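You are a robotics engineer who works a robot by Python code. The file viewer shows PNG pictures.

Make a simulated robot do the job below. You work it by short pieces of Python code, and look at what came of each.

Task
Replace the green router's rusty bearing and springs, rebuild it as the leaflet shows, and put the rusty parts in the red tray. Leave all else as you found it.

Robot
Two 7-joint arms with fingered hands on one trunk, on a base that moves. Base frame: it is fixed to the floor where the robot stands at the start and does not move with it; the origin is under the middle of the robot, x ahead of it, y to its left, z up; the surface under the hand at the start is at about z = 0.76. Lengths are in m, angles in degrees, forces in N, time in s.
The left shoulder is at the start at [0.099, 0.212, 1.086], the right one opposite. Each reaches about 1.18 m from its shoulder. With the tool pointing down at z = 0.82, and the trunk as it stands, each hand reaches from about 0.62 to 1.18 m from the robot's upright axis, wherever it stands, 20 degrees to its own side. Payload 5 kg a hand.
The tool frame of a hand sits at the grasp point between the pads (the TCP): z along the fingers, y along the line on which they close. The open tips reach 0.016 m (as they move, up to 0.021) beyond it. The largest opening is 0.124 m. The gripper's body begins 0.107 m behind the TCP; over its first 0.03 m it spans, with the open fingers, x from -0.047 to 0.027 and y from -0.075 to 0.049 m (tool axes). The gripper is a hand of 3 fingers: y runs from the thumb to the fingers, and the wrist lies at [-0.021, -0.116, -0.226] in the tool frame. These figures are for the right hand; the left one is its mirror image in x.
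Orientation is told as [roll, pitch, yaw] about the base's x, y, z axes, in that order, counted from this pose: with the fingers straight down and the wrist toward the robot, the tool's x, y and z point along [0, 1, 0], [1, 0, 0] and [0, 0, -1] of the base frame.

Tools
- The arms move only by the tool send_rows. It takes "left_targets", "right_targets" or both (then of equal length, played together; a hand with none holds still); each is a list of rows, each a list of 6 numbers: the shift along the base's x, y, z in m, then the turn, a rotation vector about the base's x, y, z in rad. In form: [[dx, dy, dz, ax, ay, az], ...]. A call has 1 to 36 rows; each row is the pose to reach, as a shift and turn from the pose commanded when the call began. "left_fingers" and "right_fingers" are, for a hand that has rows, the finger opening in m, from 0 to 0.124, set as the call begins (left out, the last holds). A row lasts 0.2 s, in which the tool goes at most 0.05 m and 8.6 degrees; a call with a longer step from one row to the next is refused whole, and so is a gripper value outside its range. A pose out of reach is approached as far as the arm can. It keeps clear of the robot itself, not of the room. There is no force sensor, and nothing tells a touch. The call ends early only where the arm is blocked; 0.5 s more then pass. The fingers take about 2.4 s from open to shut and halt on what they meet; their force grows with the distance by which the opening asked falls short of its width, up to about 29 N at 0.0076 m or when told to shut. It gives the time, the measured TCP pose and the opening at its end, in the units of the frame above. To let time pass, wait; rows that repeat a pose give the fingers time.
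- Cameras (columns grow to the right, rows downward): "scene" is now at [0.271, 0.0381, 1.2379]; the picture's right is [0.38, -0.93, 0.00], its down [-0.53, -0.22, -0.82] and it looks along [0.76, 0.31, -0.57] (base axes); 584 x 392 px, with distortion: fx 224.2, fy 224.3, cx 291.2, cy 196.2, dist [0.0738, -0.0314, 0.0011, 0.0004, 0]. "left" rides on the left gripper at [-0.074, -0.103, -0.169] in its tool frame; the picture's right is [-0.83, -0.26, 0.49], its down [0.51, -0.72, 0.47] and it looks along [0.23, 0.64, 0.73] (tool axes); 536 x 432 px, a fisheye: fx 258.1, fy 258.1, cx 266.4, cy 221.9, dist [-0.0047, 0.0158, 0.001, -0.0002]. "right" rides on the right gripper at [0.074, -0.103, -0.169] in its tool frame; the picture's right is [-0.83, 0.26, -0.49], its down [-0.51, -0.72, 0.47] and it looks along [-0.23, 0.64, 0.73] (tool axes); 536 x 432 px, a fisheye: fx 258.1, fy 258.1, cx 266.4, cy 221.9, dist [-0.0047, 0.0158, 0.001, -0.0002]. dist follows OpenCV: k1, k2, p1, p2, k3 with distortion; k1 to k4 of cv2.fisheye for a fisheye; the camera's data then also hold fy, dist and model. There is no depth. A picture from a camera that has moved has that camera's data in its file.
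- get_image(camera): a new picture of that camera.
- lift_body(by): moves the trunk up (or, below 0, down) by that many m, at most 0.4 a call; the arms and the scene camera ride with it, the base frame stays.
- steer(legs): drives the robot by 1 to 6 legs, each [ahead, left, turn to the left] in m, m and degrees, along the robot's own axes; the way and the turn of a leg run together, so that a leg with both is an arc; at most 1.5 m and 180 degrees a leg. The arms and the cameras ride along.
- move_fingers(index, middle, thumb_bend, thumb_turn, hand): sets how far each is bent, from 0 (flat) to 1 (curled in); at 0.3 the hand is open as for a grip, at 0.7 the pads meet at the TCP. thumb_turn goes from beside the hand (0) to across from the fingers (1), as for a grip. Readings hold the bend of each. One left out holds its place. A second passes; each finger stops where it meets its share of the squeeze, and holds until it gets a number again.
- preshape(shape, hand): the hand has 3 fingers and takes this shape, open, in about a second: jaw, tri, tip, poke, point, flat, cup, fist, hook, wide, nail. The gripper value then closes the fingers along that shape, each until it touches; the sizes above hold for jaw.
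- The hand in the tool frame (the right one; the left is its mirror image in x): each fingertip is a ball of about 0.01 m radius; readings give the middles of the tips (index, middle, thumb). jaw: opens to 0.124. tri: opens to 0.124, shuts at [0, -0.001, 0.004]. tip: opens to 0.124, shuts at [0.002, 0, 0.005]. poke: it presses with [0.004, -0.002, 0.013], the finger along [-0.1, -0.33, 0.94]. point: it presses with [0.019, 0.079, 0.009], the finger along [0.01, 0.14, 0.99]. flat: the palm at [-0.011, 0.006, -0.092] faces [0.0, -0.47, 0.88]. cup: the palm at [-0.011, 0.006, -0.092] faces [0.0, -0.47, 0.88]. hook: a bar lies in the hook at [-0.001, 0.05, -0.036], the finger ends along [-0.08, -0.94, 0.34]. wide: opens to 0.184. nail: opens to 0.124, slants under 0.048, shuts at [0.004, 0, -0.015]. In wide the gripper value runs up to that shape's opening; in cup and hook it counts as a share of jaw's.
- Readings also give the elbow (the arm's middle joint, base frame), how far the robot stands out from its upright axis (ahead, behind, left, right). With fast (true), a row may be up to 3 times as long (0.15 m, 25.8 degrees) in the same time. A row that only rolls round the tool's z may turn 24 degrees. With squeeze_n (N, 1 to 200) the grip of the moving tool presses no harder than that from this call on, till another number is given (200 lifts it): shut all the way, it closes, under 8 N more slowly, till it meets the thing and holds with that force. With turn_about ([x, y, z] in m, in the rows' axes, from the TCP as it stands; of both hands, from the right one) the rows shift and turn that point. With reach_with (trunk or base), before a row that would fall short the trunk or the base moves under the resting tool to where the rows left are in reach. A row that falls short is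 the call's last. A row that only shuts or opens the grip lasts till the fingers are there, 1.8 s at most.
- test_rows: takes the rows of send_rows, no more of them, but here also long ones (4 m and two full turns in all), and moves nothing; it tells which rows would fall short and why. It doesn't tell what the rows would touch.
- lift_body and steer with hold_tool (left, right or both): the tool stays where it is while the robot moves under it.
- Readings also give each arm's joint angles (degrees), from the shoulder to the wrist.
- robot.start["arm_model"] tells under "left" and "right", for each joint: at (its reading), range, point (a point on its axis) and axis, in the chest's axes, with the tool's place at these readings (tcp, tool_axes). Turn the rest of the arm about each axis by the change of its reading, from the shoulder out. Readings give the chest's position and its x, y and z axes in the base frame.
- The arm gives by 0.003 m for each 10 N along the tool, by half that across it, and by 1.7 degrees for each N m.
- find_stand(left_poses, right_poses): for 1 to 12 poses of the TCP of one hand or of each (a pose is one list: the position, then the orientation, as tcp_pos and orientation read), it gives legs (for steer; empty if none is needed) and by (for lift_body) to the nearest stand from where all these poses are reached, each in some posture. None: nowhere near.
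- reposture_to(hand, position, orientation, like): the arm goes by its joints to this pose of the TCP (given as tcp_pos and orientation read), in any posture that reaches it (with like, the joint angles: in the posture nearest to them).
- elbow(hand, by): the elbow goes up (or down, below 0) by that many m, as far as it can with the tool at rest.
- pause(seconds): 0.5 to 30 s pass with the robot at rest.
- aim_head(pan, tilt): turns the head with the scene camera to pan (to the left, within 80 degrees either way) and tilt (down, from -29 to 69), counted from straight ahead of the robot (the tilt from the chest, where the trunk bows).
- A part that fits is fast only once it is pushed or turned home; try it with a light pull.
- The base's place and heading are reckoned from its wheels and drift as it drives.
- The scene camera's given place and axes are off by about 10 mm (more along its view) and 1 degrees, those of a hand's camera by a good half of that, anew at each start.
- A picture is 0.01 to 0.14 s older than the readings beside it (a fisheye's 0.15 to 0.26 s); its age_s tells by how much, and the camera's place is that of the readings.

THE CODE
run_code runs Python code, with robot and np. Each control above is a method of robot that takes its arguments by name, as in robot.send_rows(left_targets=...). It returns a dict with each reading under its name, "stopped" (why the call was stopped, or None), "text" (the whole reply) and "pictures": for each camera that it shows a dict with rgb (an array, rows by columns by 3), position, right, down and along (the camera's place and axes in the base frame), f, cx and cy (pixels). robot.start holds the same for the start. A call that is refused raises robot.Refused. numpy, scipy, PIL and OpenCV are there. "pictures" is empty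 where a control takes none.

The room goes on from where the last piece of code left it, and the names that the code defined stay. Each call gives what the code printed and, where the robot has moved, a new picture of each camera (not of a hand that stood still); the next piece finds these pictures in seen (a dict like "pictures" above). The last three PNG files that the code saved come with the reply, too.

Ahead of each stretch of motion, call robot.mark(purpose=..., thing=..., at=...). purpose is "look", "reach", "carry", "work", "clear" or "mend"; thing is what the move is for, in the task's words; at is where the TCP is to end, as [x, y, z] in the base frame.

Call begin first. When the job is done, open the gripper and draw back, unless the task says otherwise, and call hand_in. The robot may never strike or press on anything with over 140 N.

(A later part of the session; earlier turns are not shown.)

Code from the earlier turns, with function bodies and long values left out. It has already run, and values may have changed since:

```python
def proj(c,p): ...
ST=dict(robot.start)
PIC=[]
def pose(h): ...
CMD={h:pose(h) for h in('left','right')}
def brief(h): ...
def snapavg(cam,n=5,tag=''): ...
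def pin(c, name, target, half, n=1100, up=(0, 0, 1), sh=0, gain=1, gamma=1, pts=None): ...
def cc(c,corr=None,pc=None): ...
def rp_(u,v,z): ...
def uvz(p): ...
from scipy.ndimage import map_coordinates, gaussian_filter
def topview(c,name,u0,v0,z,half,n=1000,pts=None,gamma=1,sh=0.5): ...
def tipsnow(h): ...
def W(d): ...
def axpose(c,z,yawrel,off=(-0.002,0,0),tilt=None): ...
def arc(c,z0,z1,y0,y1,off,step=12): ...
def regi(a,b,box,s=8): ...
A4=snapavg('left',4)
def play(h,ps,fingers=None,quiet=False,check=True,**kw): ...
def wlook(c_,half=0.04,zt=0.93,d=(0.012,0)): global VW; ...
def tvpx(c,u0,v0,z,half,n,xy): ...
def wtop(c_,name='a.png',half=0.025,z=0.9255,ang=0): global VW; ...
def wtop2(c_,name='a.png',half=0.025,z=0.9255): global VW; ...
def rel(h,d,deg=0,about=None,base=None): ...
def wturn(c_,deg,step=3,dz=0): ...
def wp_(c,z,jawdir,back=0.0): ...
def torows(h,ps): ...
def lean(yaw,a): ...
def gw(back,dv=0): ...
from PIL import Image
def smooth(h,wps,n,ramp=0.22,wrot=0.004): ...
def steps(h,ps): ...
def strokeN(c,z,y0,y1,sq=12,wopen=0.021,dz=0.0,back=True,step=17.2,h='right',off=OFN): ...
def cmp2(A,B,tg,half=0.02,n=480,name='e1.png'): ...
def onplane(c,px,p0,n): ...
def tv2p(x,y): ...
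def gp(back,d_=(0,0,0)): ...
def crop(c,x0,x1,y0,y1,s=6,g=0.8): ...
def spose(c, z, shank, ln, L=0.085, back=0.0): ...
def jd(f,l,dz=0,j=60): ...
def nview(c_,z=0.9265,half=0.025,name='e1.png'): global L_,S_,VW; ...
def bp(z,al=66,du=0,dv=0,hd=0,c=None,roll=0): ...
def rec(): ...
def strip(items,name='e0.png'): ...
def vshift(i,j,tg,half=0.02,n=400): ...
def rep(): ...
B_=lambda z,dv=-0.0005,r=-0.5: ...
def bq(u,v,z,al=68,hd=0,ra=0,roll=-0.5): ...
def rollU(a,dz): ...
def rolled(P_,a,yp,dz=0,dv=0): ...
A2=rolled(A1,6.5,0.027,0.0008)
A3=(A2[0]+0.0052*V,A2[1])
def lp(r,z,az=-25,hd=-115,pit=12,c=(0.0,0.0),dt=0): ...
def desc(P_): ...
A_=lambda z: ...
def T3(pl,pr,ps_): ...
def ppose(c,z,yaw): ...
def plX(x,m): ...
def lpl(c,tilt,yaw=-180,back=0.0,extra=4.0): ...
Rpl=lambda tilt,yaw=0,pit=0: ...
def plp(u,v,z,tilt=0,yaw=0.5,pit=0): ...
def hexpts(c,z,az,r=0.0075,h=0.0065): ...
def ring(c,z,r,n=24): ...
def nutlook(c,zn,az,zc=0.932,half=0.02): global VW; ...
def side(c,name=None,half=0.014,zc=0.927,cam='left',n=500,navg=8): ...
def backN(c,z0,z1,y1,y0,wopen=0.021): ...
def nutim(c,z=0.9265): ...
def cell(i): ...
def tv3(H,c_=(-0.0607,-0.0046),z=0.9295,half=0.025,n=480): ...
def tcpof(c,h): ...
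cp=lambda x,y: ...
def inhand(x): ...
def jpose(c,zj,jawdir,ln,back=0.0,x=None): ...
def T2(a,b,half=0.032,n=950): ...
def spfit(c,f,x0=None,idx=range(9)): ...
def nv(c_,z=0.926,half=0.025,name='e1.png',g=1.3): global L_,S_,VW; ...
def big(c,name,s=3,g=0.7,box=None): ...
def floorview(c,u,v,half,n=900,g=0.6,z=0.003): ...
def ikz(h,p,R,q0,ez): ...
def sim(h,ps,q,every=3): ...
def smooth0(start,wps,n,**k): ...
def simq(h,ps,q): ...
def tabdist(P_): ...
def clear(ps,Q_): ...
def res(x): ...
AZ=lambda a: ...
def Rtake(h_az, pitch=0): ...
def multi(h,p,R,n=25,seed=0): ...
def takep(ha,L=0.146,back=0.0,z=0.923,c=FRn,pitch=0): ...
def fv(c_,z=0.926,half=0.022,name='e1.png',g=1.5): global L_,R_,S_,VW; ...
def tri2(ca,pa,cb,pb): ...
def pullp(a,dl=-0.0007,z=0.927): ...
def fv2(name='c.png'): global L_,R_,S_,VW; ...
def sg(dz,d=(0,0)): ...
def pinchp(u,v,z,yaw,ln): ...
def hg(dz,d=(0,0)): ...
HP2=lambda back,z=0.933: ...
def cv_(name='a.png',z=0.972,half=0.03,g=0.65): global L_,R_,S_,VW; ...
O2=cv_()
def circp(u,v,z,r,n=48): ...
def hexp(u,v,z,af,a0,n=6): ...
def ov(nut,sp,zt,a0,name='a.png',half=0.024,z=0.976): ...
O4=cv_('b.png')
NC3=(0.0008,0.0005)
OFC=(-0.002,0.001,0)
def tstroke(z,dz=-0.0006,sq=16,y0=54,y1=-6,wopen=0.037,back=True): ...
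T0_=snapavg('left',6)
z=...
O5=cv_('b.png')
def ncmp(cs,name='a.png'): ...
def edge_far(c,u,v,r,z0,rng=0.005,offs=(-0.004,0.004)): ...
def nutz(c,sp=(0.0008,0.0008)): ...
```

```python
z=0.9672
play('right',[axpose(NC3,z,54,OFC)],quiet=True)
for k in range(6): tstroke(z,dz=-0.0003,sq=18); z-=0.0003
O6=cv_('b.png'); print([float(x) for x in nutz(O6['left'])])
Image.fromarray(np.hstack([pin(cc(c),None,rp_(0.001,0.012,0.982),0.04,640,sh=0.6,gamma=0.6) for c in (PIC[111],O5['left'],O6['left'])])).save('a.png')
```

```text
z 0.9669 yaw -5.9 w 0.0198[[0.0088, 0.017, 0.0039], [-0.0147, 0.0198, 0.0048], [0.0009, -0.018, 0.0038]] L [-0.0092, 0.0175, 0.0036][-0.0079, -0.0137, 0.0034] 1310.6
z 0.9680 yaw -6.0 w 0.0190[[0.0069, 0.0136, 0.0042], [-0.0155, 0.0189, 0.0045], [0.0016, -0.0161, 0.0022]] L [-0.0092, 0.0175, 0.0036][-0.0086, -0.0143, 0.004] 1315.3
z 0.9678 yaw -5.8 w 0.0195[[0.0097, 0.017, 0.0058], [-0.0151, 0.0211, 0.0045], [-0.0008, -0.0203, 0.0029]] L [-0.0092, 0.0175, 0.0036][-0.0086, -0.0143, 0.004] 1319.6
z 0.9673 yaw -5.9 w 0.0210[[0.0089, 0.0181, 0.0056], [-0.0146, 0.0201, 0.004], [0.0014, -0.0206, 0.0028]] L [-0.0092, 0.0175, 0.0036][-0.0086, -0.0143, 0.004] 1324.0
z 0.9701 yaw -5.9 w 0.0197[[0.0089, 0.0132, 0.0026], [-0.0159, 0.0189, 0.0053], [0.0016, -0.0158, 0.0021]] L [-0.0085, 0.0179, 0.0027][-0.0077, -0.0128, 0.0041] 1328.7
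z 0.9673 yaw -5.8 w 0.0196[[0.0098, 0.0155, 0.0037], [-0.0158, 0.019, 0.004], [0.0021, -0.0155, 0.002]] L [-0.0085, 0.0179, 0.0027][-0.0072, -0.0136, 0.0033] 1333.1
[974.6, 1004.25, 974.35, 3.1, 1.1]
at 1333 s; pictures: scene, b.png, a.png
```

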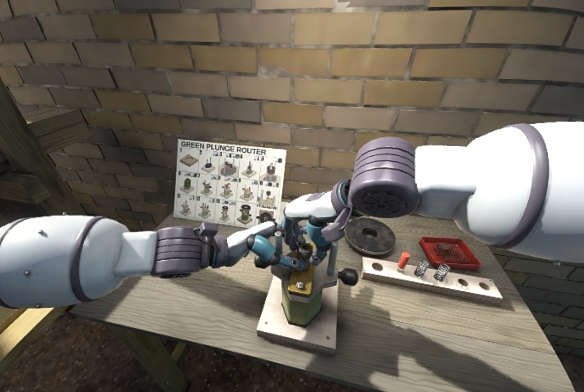

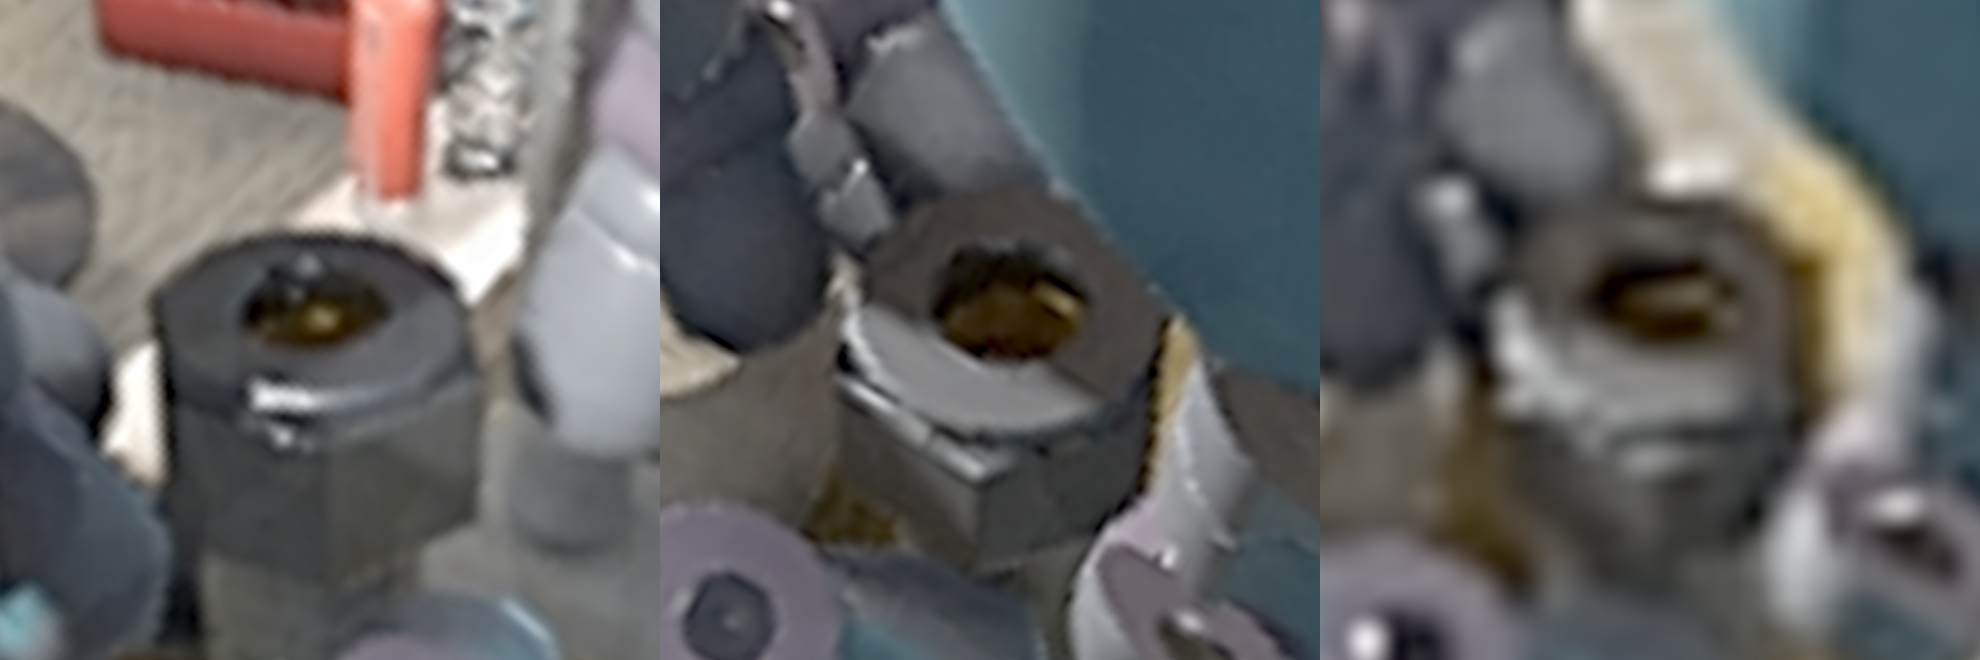

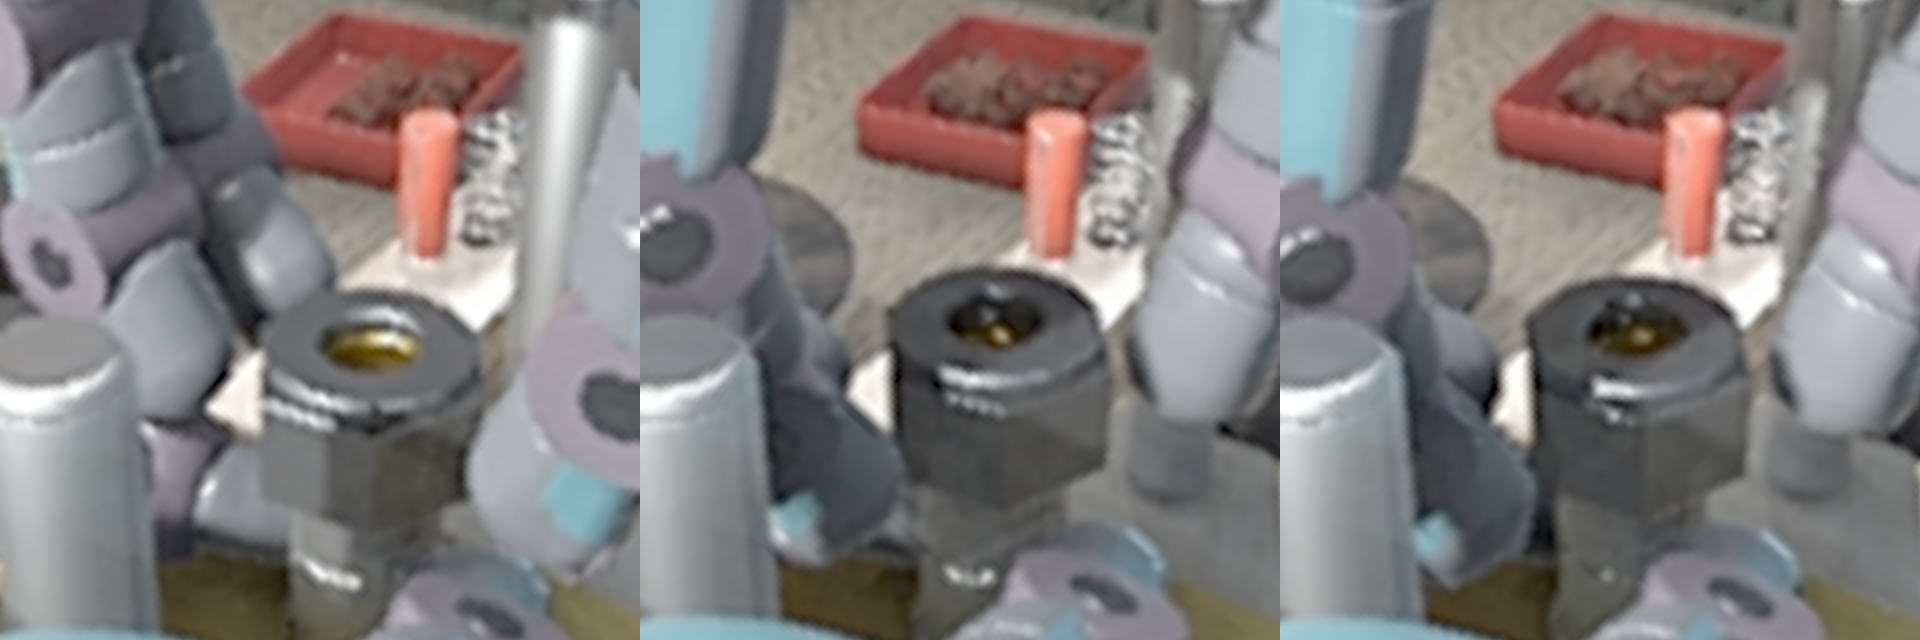

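```python
z=0.9655
for k in range(6):
    tstroke(z,dz=-0.0003,sq=20); z-=0.0002
    if k>=3: print([float(x) for x in nutz(snapavg('left',5))])
O7=cv_('b.png'); print([float(x) for x in nutz(O7['left'])])
Image.fromarray(np.hstack([pin(cc(c),None,rp_(0.001,0.012,0.982),0.04,640,sh=0.6,gamma=0.6) for c in (PIC[111],O6['left'],O7['left'])])).save('a.png')
```

```text
z 0.9674 yaw -5.7 w 0.0229[[0.0081, 0.0185, 0.0038], [-0.0163, 0.0206, 0.0048], [0.0012, -0.0209, 0.0029]] L [-0.0085, 0.0179, 0.0027][-0.0062, -0.0146, 0.0042] 1337.1
z 0.9686 yaw -5.7 w 0.0196[[0.0085, 0.0142, 0.0035], [-0.0161, 0.0194, 0.0042], [0.0018, -0.0172, 0.0019]] L [-0.0085, 0.0179, 0.0027][-0.0062, -0.0146, 0.0042] 1341.9
z 0.9665 yaw -6.0 w 0.0183[[0.0087, 0.0138, 0.0042], [-0.0162, 0.0175, 0.0043], [0.0023, -0.017, 0.0016]] L [-0.0094, 0.0195, 0.0026][-0.0062, -0.0146, 0.0042] 1346.1
z 0.9676 yaw -5.8 w 0.0184[[0.0092, 0.0131, 0.0044], [-0.0161, 0.0196, 0.0038], [0.002, -0.0153, 0.002]] L [-0.0094, 0.0192, 0.0036][-0.0062, -0.0146, 0.0042] 1350.3
[973.35, 1004.45, 972.9, 3.8, 1.0]
z 0.9664 yaw -5.8 w 0.0179[[0.0083, 0.0153, 0.0029], [-0.0155, 0.018, 0.0053], [0.0007, -0.0179, 0.0025]] L [-0.0094, 0.0192, 0.0036][-0.0062, -0.0146, 0.0042] 1355.1
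[975.45, 1005.7, 973.75, 3.2, 1.1]
z 0.9662 yaw -5.8 w 0.0184[[0.0093, 0.0172, 0.0053], [-0.016, 0.0189, 0.0051], [0.0006, -0.0194, 0.0028]] L [-0.0094, 0.0192, 0.0036][-0.0045, -0.0137, 0.0039] 1359.4
[975.3, 1007.2, 972.1, 3.2, 0.9]
[975.3, 1007.2, 972.1, 3.3, 0.9]
at 1359 s; pictures: scene, b.png, a.png
```

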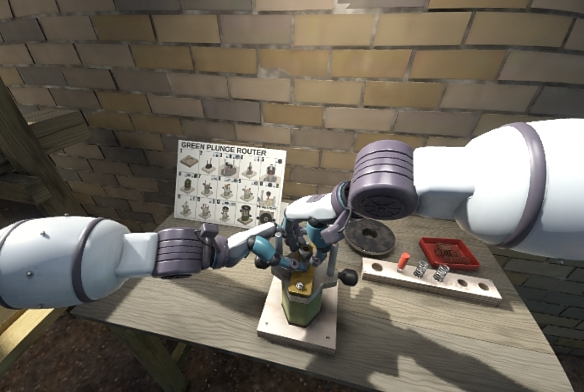

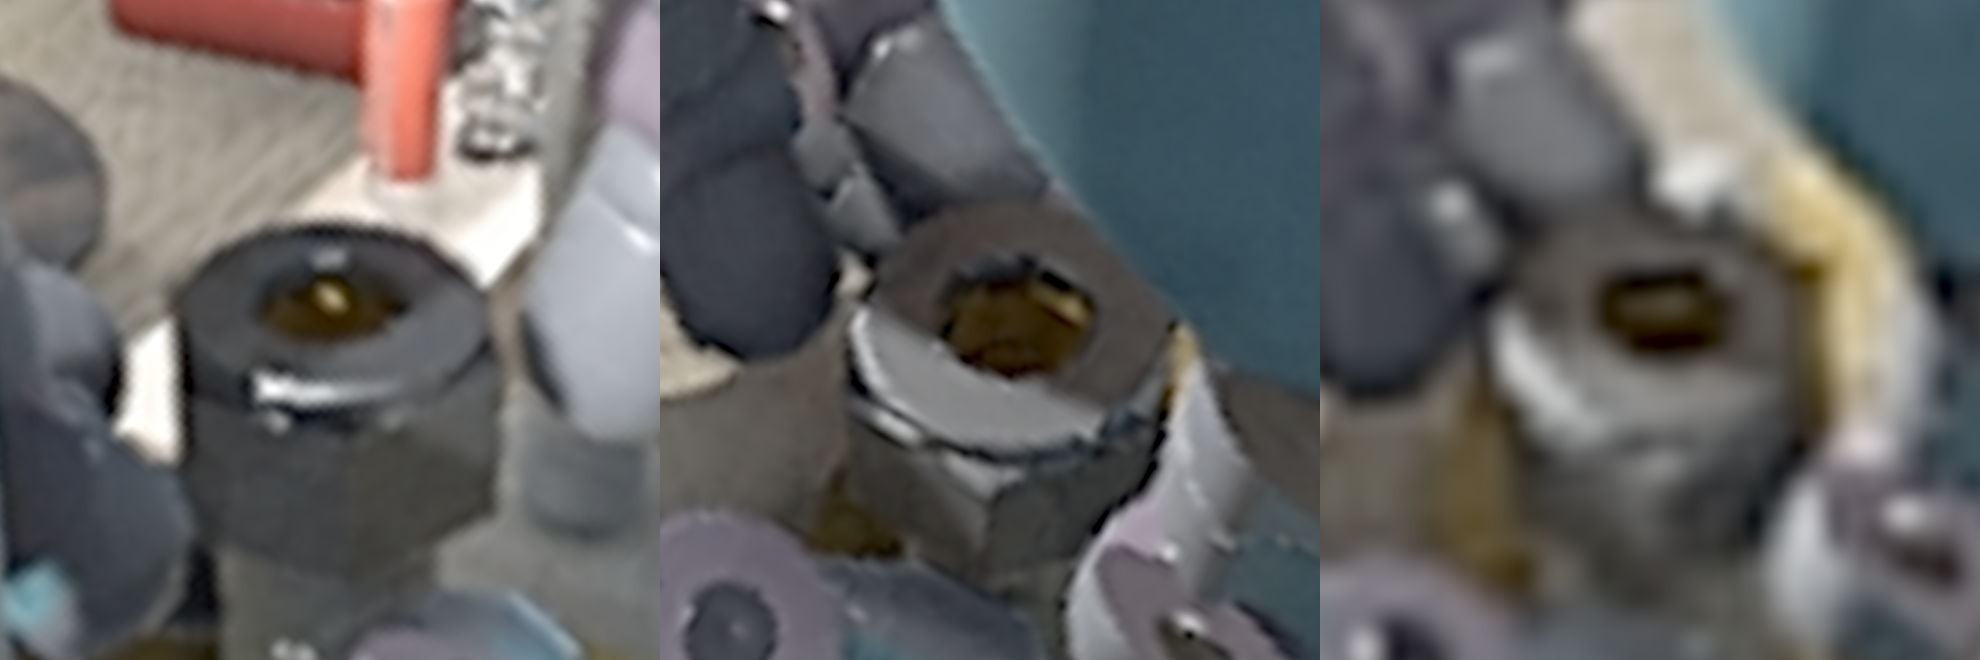

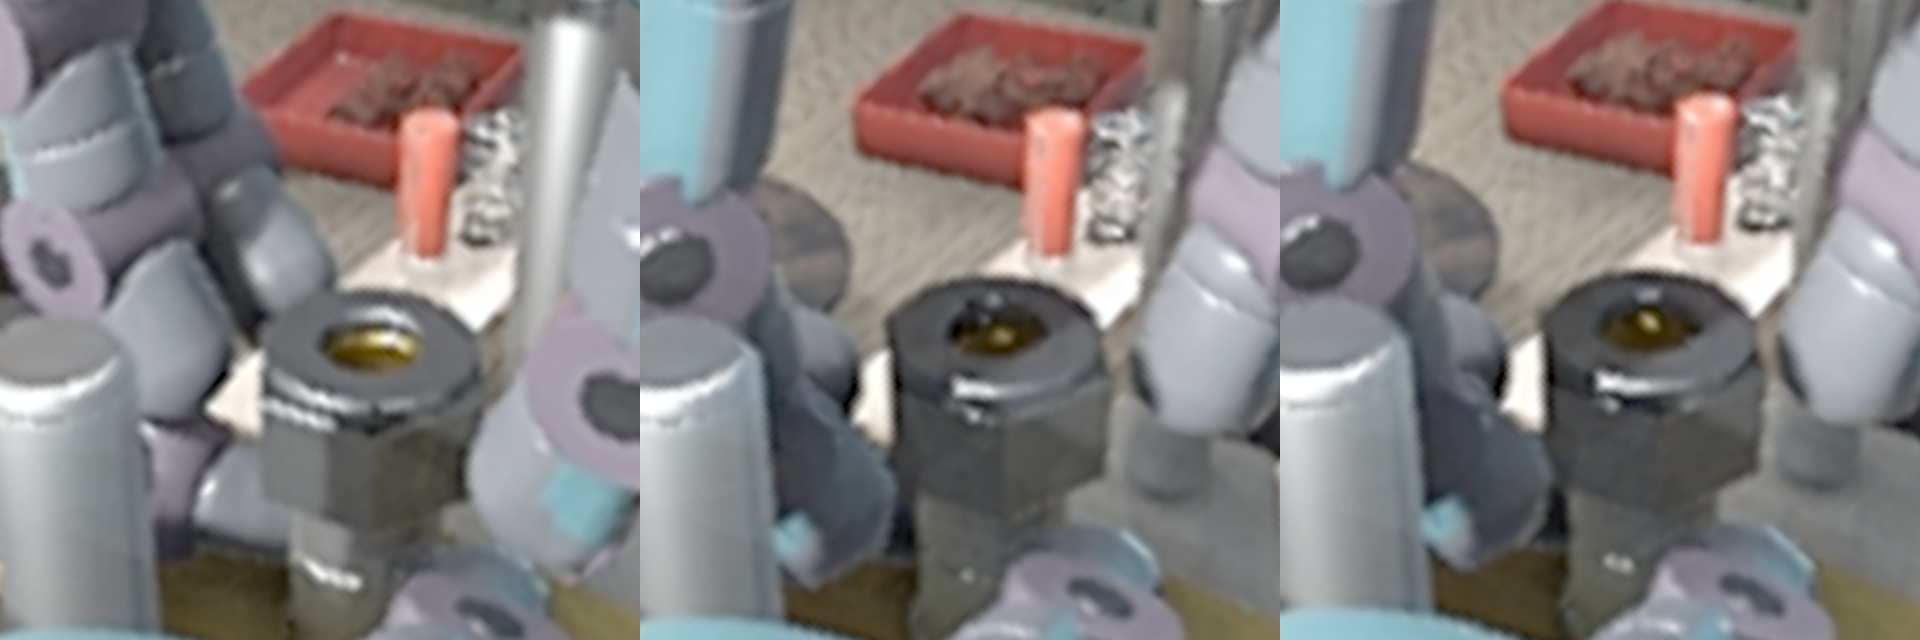

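```python
REF=dict(cc(O6['left']))
def edge2(cam,rgb,u,v,r,z0,rng,offs,far=True,sign=1):
    a=rp_(u,v,0); e=cam['position']-a; e[2]=0; e/=np.linalg.norm(e); s=np.cross([0,0,1],e); zs=np.arange(z0-rng,z0+rng,0.00005)
    g=np.asarray(rgb).astype(float).mean(2); out=0
    for o in np.linspace(*offs,15):
        uv=proj(cam,a+s*o+(-1 if far else 1)*e*np.sqrt(r*r-o*o)+zs[:,None]*[0,0,1]); out=out+map_coordinates(g,[uv[:,1],uv[:,0]],order=3)/15
    d=np.clip(sign*np.gradient(gaussian_filter(out,4)),0,None); k=np.argmax(d); w=np.clip(d-0.5*d[k],0,None)*(np.abs(zs-zs[k])<0.0012); return (w@zs)/w.sum()*1000
def nz(c):
    rgb=c['rgb']; a=edge2(REF,rgb,0.0008,0.0018,0.0135,0.9745,0.005,(-0.005,0.005))
    d=regi(O6['left'],c,(232,205,262,240))[0]; e=proj(REF,rp_(0.001,0.001,0.971))-proj(REF,rp_(0.001,0.001,0.970))
    return round(a,2),d,round(a-float(d@e/(e@e)),2)
LP=[c for c in PIC if c.get('cam')=='left' and c['st']['clock']>1291]
for c in LP: print(c['st']['clock'],nz(c))
Image.fromarray(np.hstack([crop(c,225,320,195,300,6,0.55) for c in (T0_,O6['left'],O7['left'])])).save('a.png')
```

```text
1291.7 (np.float64(976.91), array([-1.13, -0.01]), np.float64(977.7))
1292.4 (np.float64(976.91), array([-1.06,  0.03]), np.float64(977.67))
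1305.7 (np.float64(976.83), array([-0.34, -0.89]), np.float64(976.53))
1333.1 (np.float64(974.96), array([ 0., -0.]), np.float64(974.96))
1350.3 (np.float64(973.98), array([ 0.72, -0.54]), np.float64(973.15))
1355.1 (np.float64(974.06), array([0.38, 0.16]), np.float64(973.89))
1359.4 (np.float64(973.91), array([ 0.65, -0.17]), np.float64(973.35))
1359.4 (np.float64(973.91), array([ 0.65, -0.17]), np.float64(973.35))
at 1359 s; pictures: a.png
```

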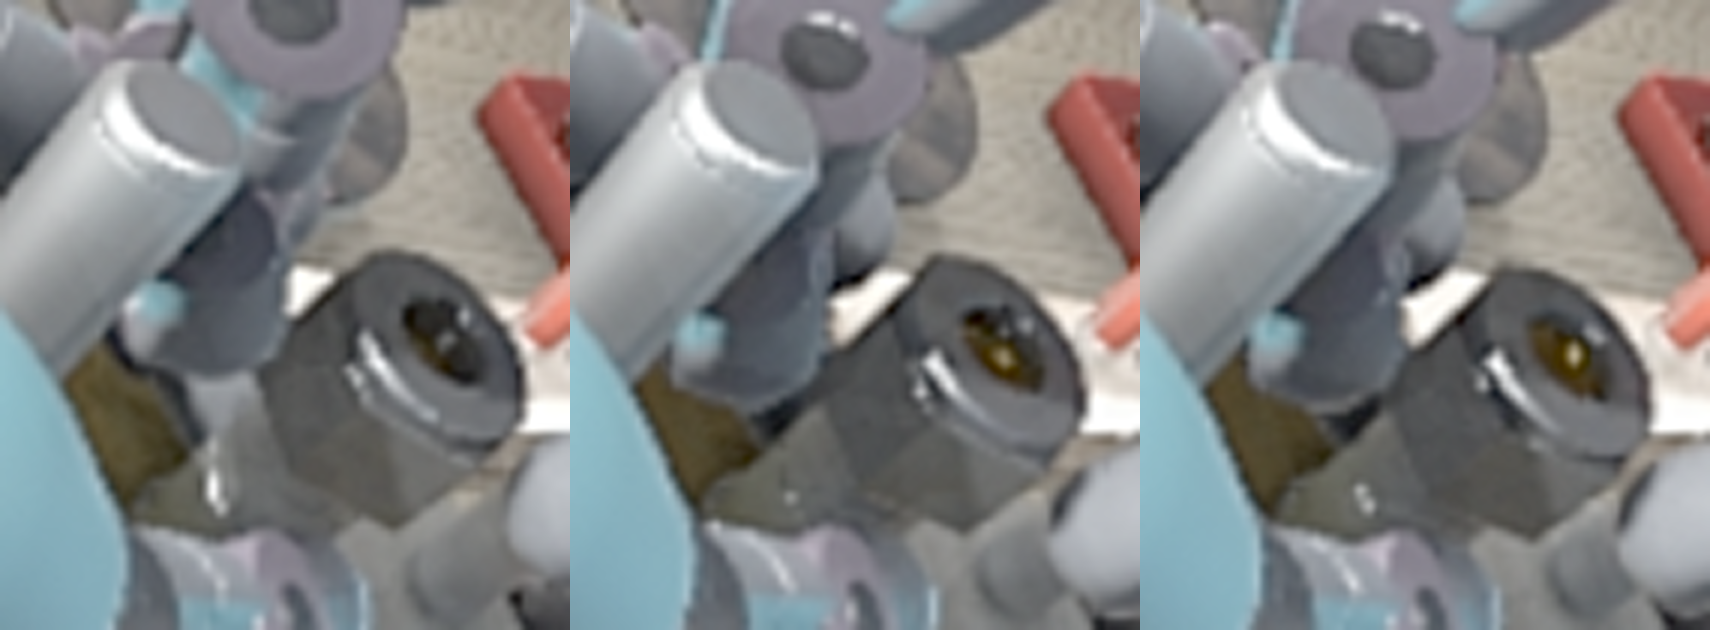

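```python
cs=[LP[3],LP[4],LP[5],LP[7]]
old=[PIC[i] for i in (111,113,115,117)]
def holeview(c,n=480): 
    return pin(cc(c) if c['st']['clock']<1000 else {**REF,'rgb':c['rgb']},None,rp_(0.001,0.0015,0.971),0.017,n,sh=0.7,gamma=0.55)
Image.fromarray(np.vstack([np.hstack([holeview(c) for c in cs]),np.hstack([holeview(c) for c in old])])).save('a.png')
RP=[c for c in PIC if c.get('cam')=='right' and c['st']['clock']>1291]
Image.fromarray(np.vstack([np.hstack([topview(cc(c),None,0.001,0.001,0.971,0.017,480,gamma=0.55) for c in RP[-4:]]),np.hstack([topview(cc(PIC[i]),None,0.001,0.001,0.971,0.017,480,gamma=0.55) for i in (106,109,112,118)])])).save('b.png')
```

```text
at 1359 s; pictures: a.png, b.png
```

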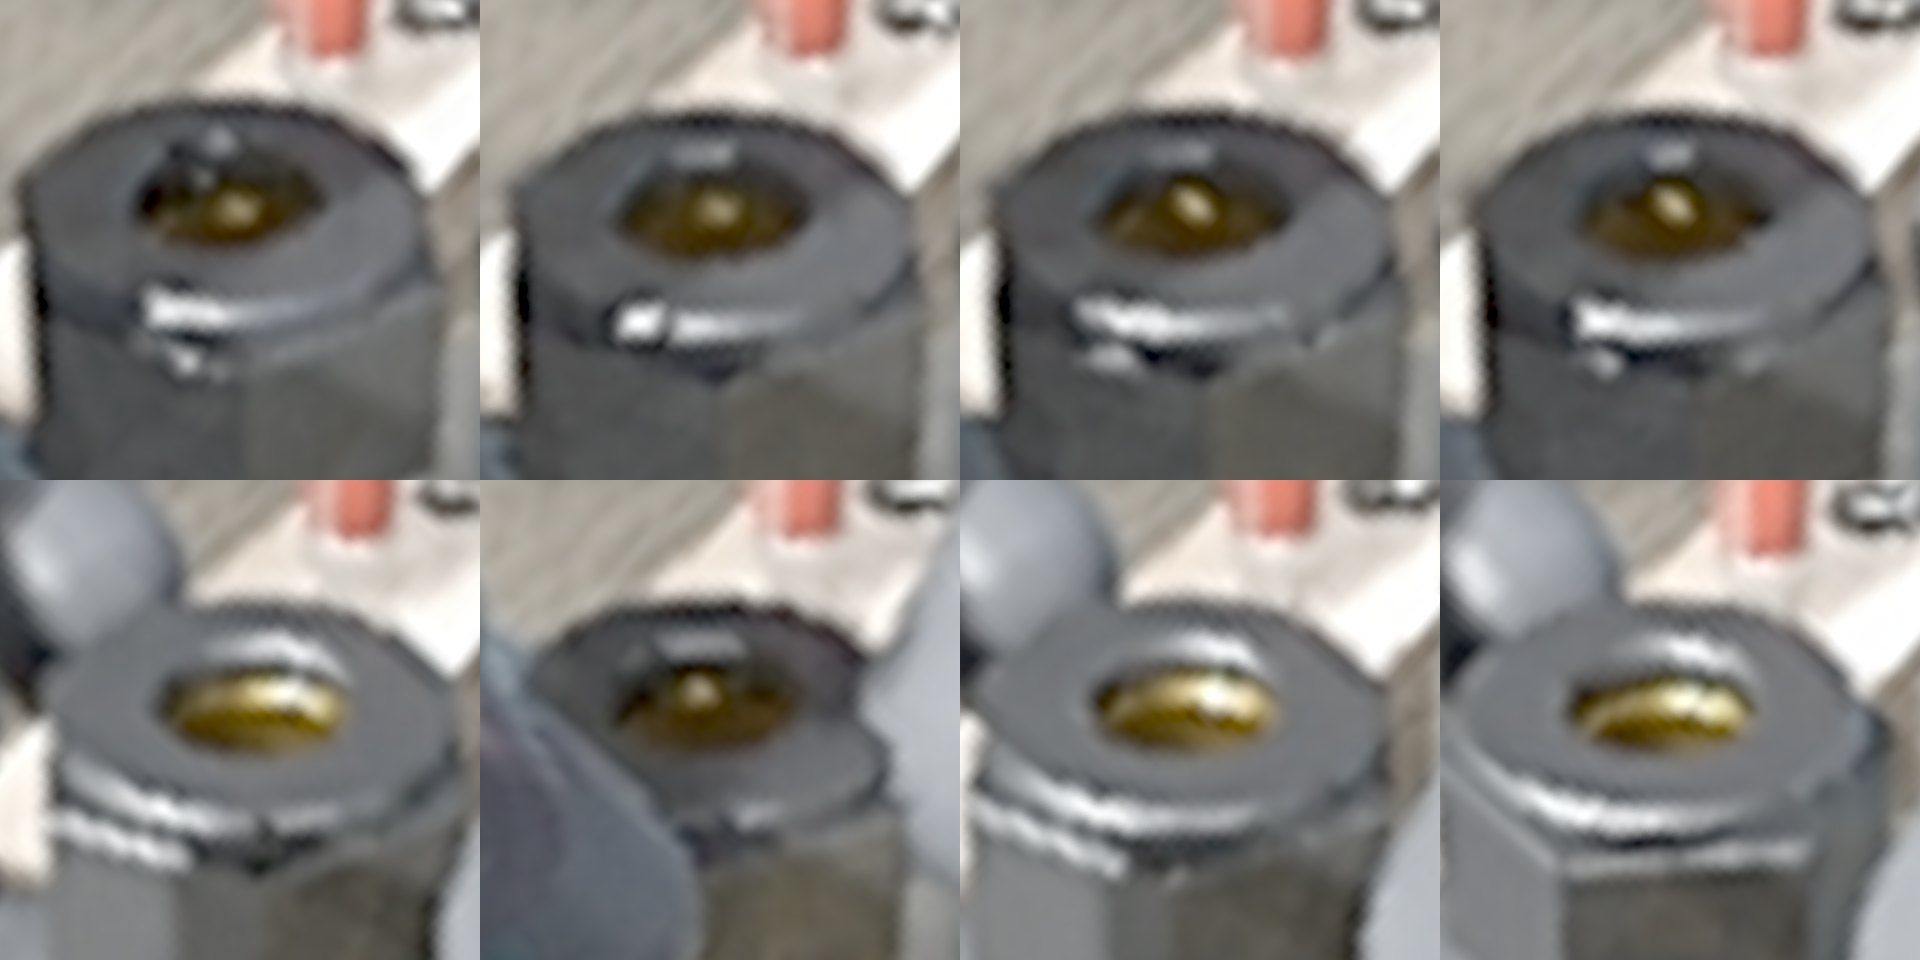

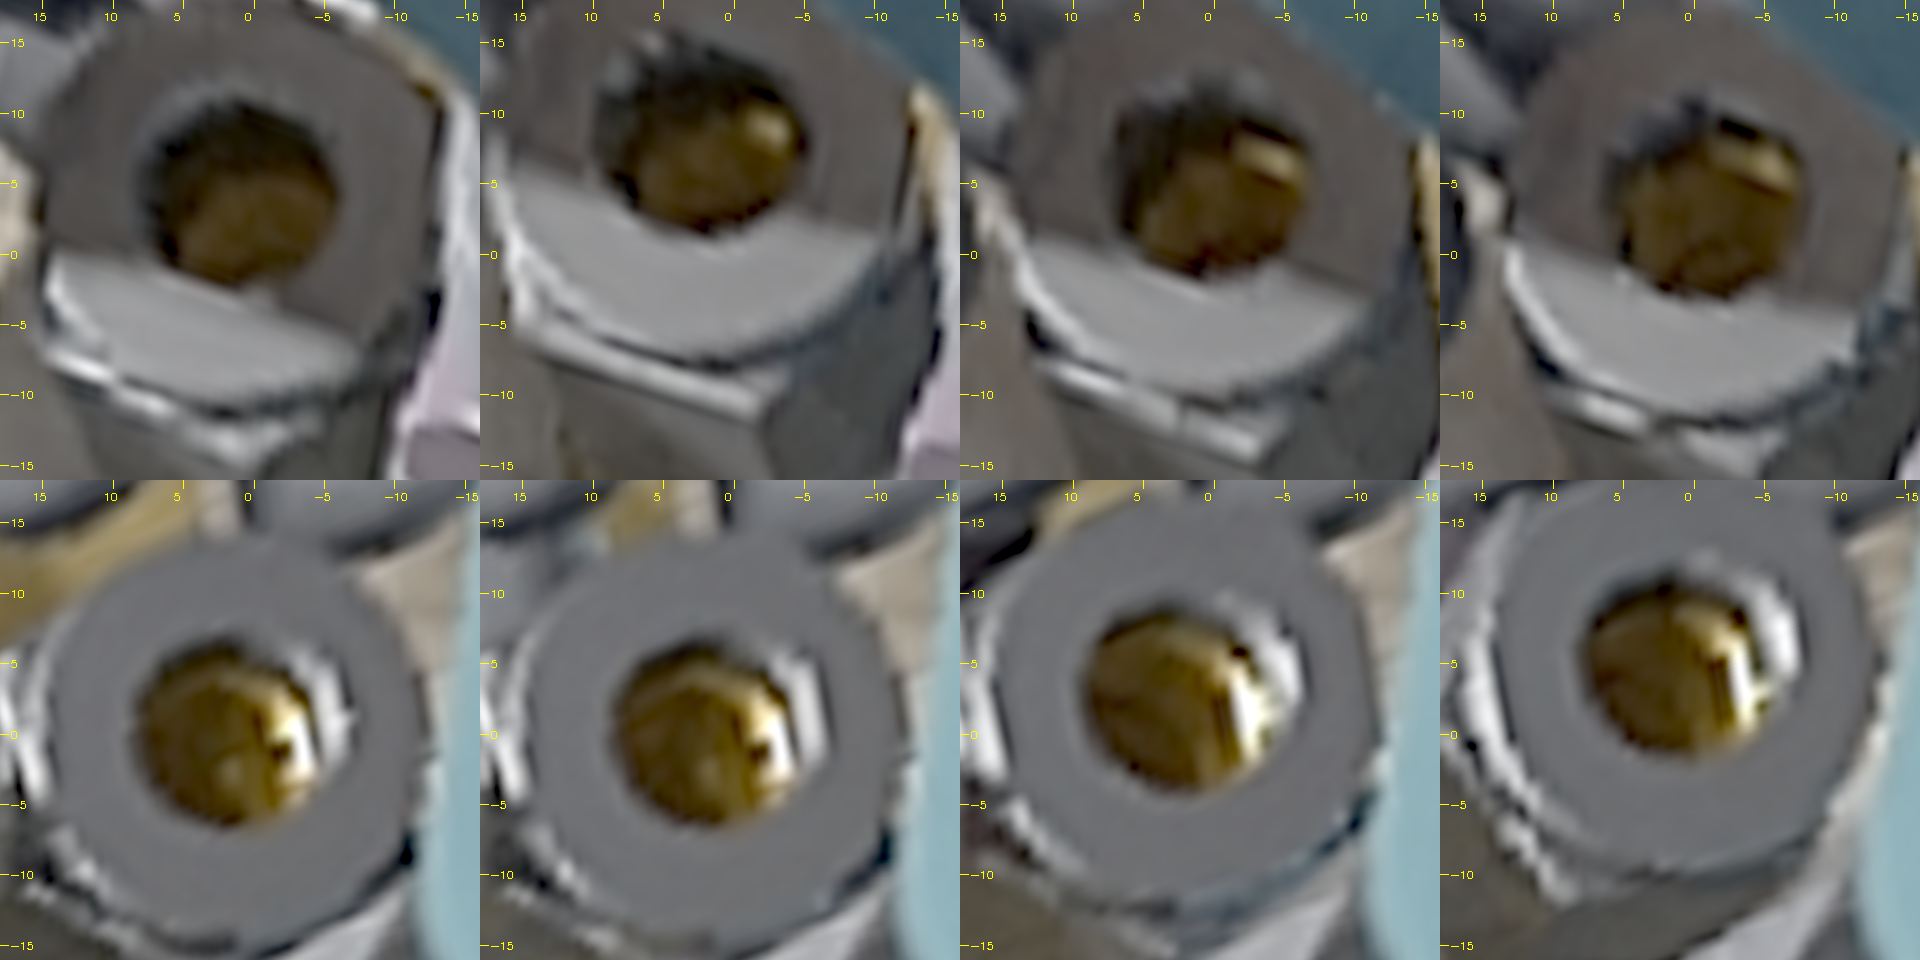

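```python
z=0.9645; cs=[]
for k in range(4):
    tstroke(z,dz=-0.0002,sq=24); cs.append(snapavg('left',8)); print(nz(cs[-1]))
Image.fromarray(np.vstack([np.hstack([holeview(c) for c in cs]),np.hstack([holeview(c) for c in (LP[4],LP[5],LP[7],PIC[113])])])).save('a.png')
Image.fromarray(np.hstack([crop(c,255,320,230,305,7,0.55) for c in cs])).save('b.png')
```

```text
z 0.9683 yaw -6.1 w 0.0166[[0.0075, 0.0139, 0.0036], [-0.0164, 0.0179, 0.0047], [0.0041, -0.0157, 0.0013]] L [-0.0092, 0.02, 0.004][-0.0045, -0.0137, 0.0039] 1364.0
(np.float64(973.8), array([ 0.72, -0.44]), np.float64(973.03))
z 0.9655 yaw -6.0 w 0.0185[[0.0088, 0.0155, 0.0039], [-0.0152, 0.0189, 0.0047], [0.0009, -0.0186, 0.003]] L [-0.0092, 0.02, 0.004][-0.0045, -0.0137, 0.0039] 1368.1
(np.float64(973.35), array([ 0.89, -0.07]), np.float64(972.68))
z 0.9649 yaw -5.7 w 0.0207[[0.0093, 0.0146, 0.0033], [-0.015, 0.0208, 0.0045], [0.0006, -0.0154, 0.0023]] L [-0.0092, 0.02, 0.004][-0.0045, -0.0137, 0.0039] 1372.5
(np.float64(973.21), array([ 1.11, -0.31]), np.float64(972.25))
z 0.9655 yaw -6.0 w 0.0177[[0.009, 0.0121, 0.0027], [-0.0155, 0.0207, 0.0049], [0.0003, -0.016, 0.0024]] L [-0.0091, 0.0174, 0.0029][-0.0045, -0.0115, 0.003] 1378.4
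(np.float64(977.5), array([10.73,  0.69]), np.float64(970.39))
at 1378 s; pictures: scene, left, a.png, b.png
```

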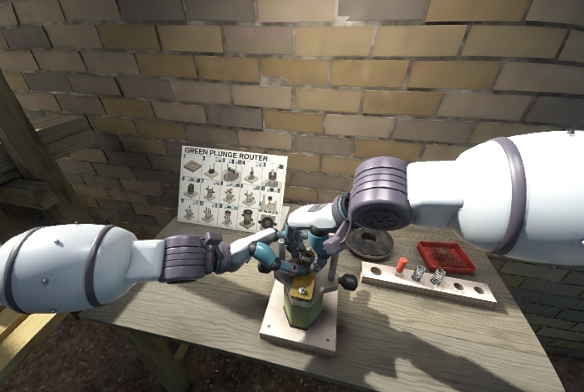

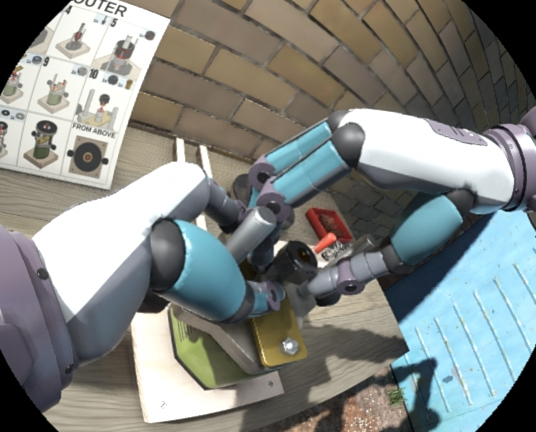

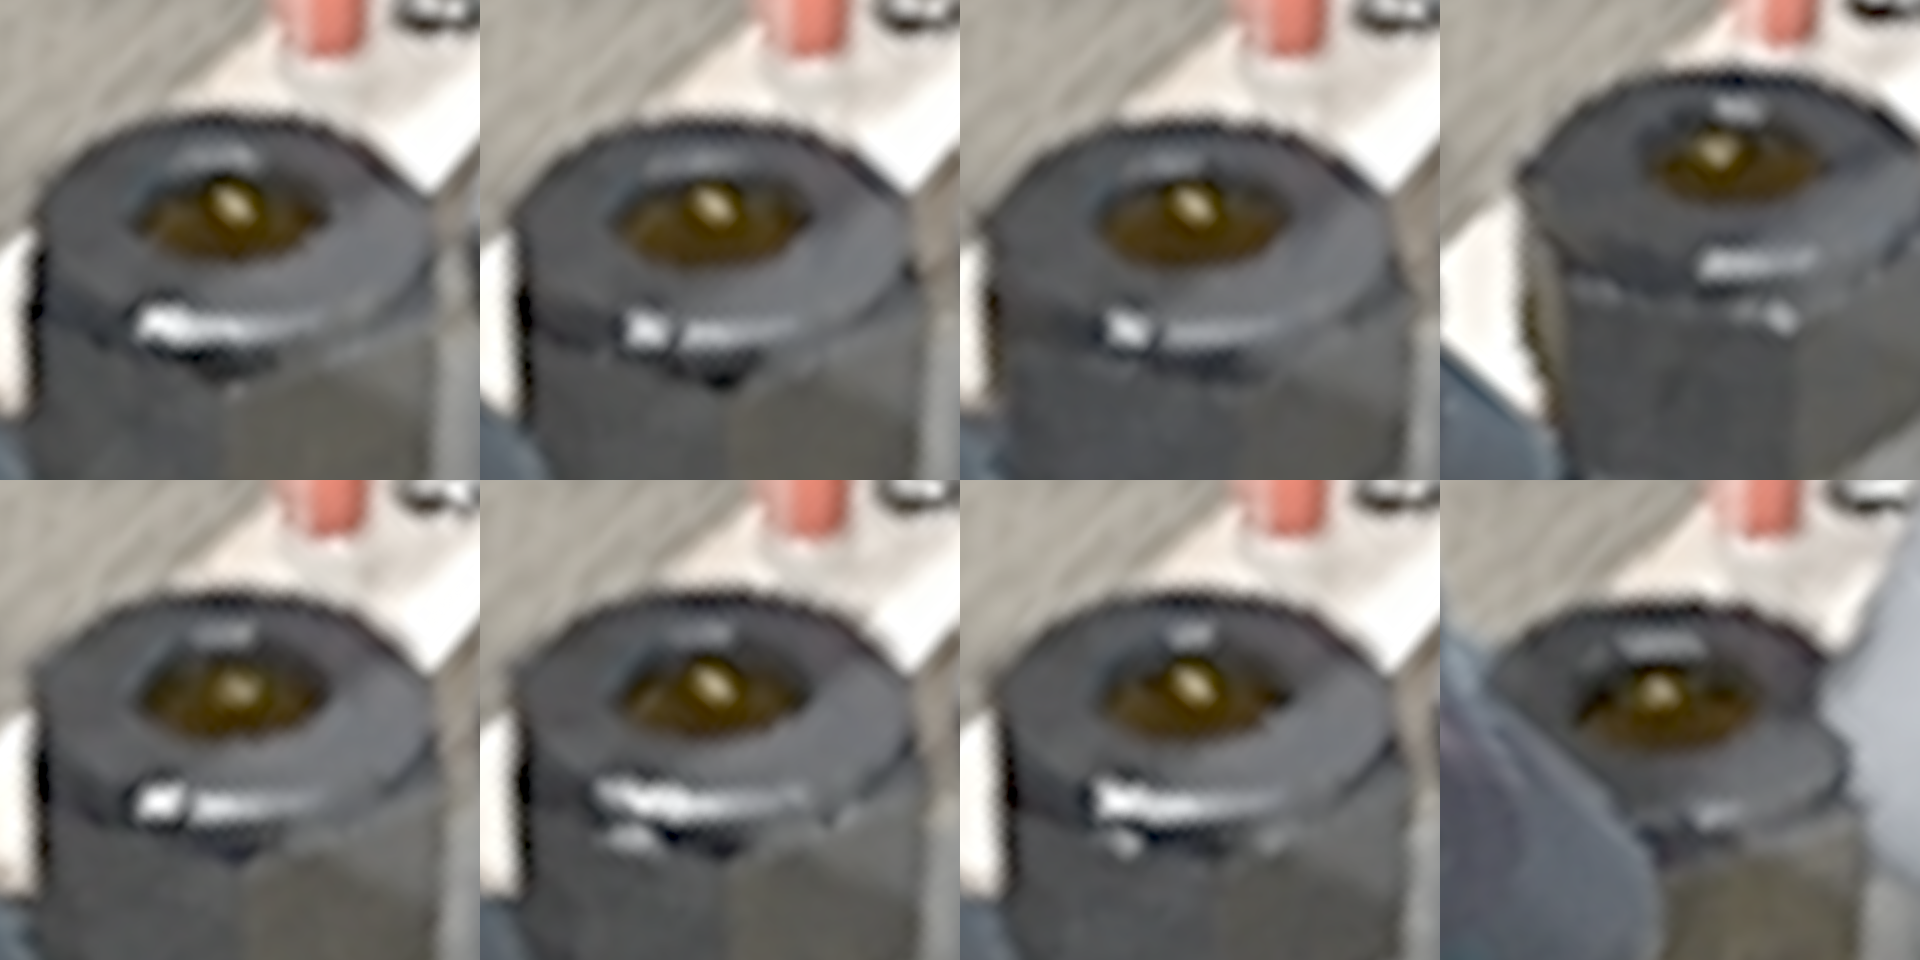

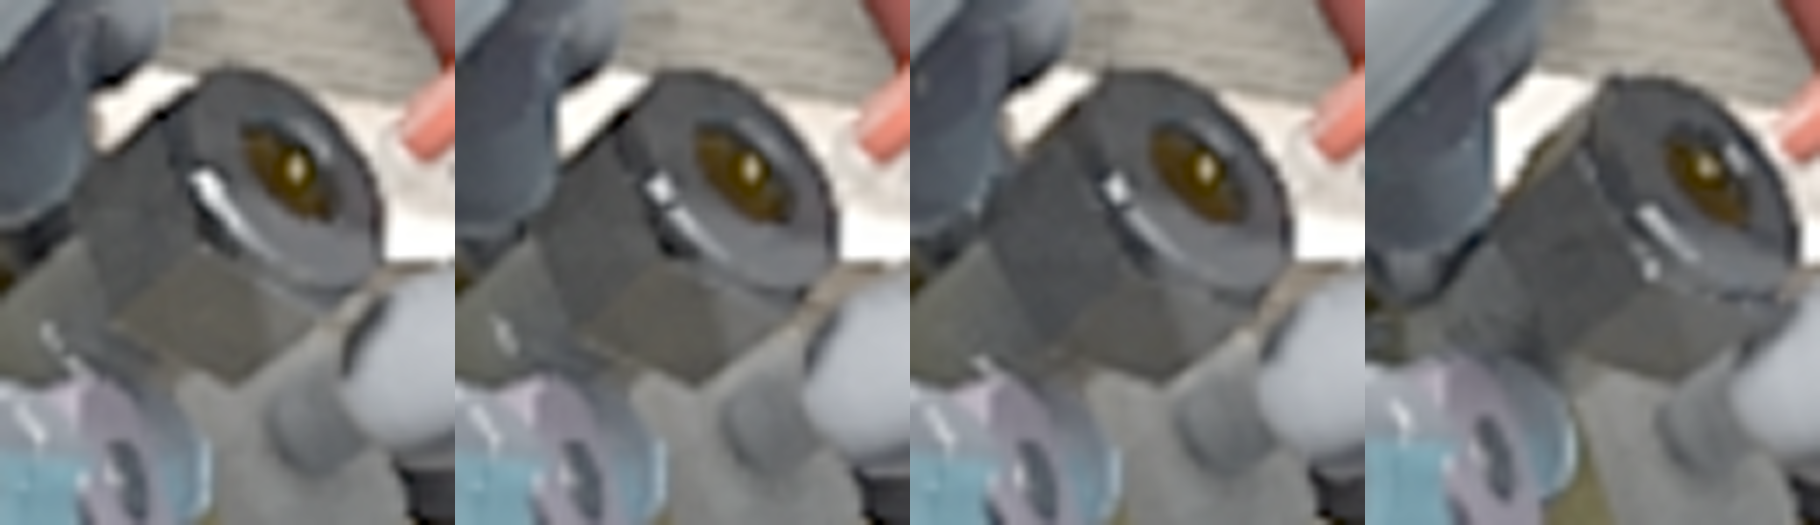

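```python
brief('left'); brief('right'); print(ST['chest position'],ST['chest axes'])
print('L give',((pose('left')[0]-CMD['left'][0])*1000).round(1),'R give',((pose('right')[0]-CMD['right'][0])*1000).round(1))
print([uvz(t).round(4) for t in tipsnow('left')],[uvz(t).round(4) for t in tipsnow('right')])
O8={k:snapavg(k,6) for k in ('left','right','scene')}
Image.fromarray(np.vstack([np.hstack([pin(cc(D[k]),None,rp_(0,0,0.91),0.13,640,sh=0.6,gamma=0.7) for k in ('left','right','scene')]) for D in (O7,O8)])).save('a.png')
print(O7['left']['st']['chest position'],O2['left']['st']['chest position'],O7['left']['st']['left_joint angles'],O7['left']['st']['right_joint angles'])
```

```text
left [0.5567, 0.1517, 0.9276] [-65.0, 3.7, 6.3] w 0.0126 q [49.0, 79.0, -47.2, 134.3, 29.7, -13.4, 113.4] elb [0.139, 0.6749, 1.1132] t 1378.4  
right [0.556, 0.1404, 0.9644] [0.0, -0.1, 64.8] w 0.0379 q [129.2, 28.2, -104.0, 122.0, 70.3, -46.0, 38.9] elb [0.5112, -0.4062, 1.2822] t 1378.4  
[0.0576, 0.001, 1.2245] [[0.8745, -0.0004, -0.4851], [-0.0001, 1.0, -0.001], [0.4851, 0.0009, 0.8745]]
L give [-0.2  3.7 -0.9] R give [ 0.5 -0.7  0.1]
[array([0.0179, 0.0041, 0.9341]), array([0.1198, 0.0206, 0.9111]), array([-0.009 ,  0.0068,  0.9324])] [array([0.0079, 0.0282, 0.9583]), array([0.0268, 0.0142, 0.9607]), array([-0.0179, -0.0231,  0.9604])]
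[0.0639, -0.0004, 1.202] [0.0663, 0.0005, 1.1838] [51.9, 80.4, -46.2, 136.4, 32.4, -14.9, 113.2] [129.4, 28.7, -99.2, 122.7, 71.7, -50.5, 38.0]
at 1378 s; pictures: a.png
```

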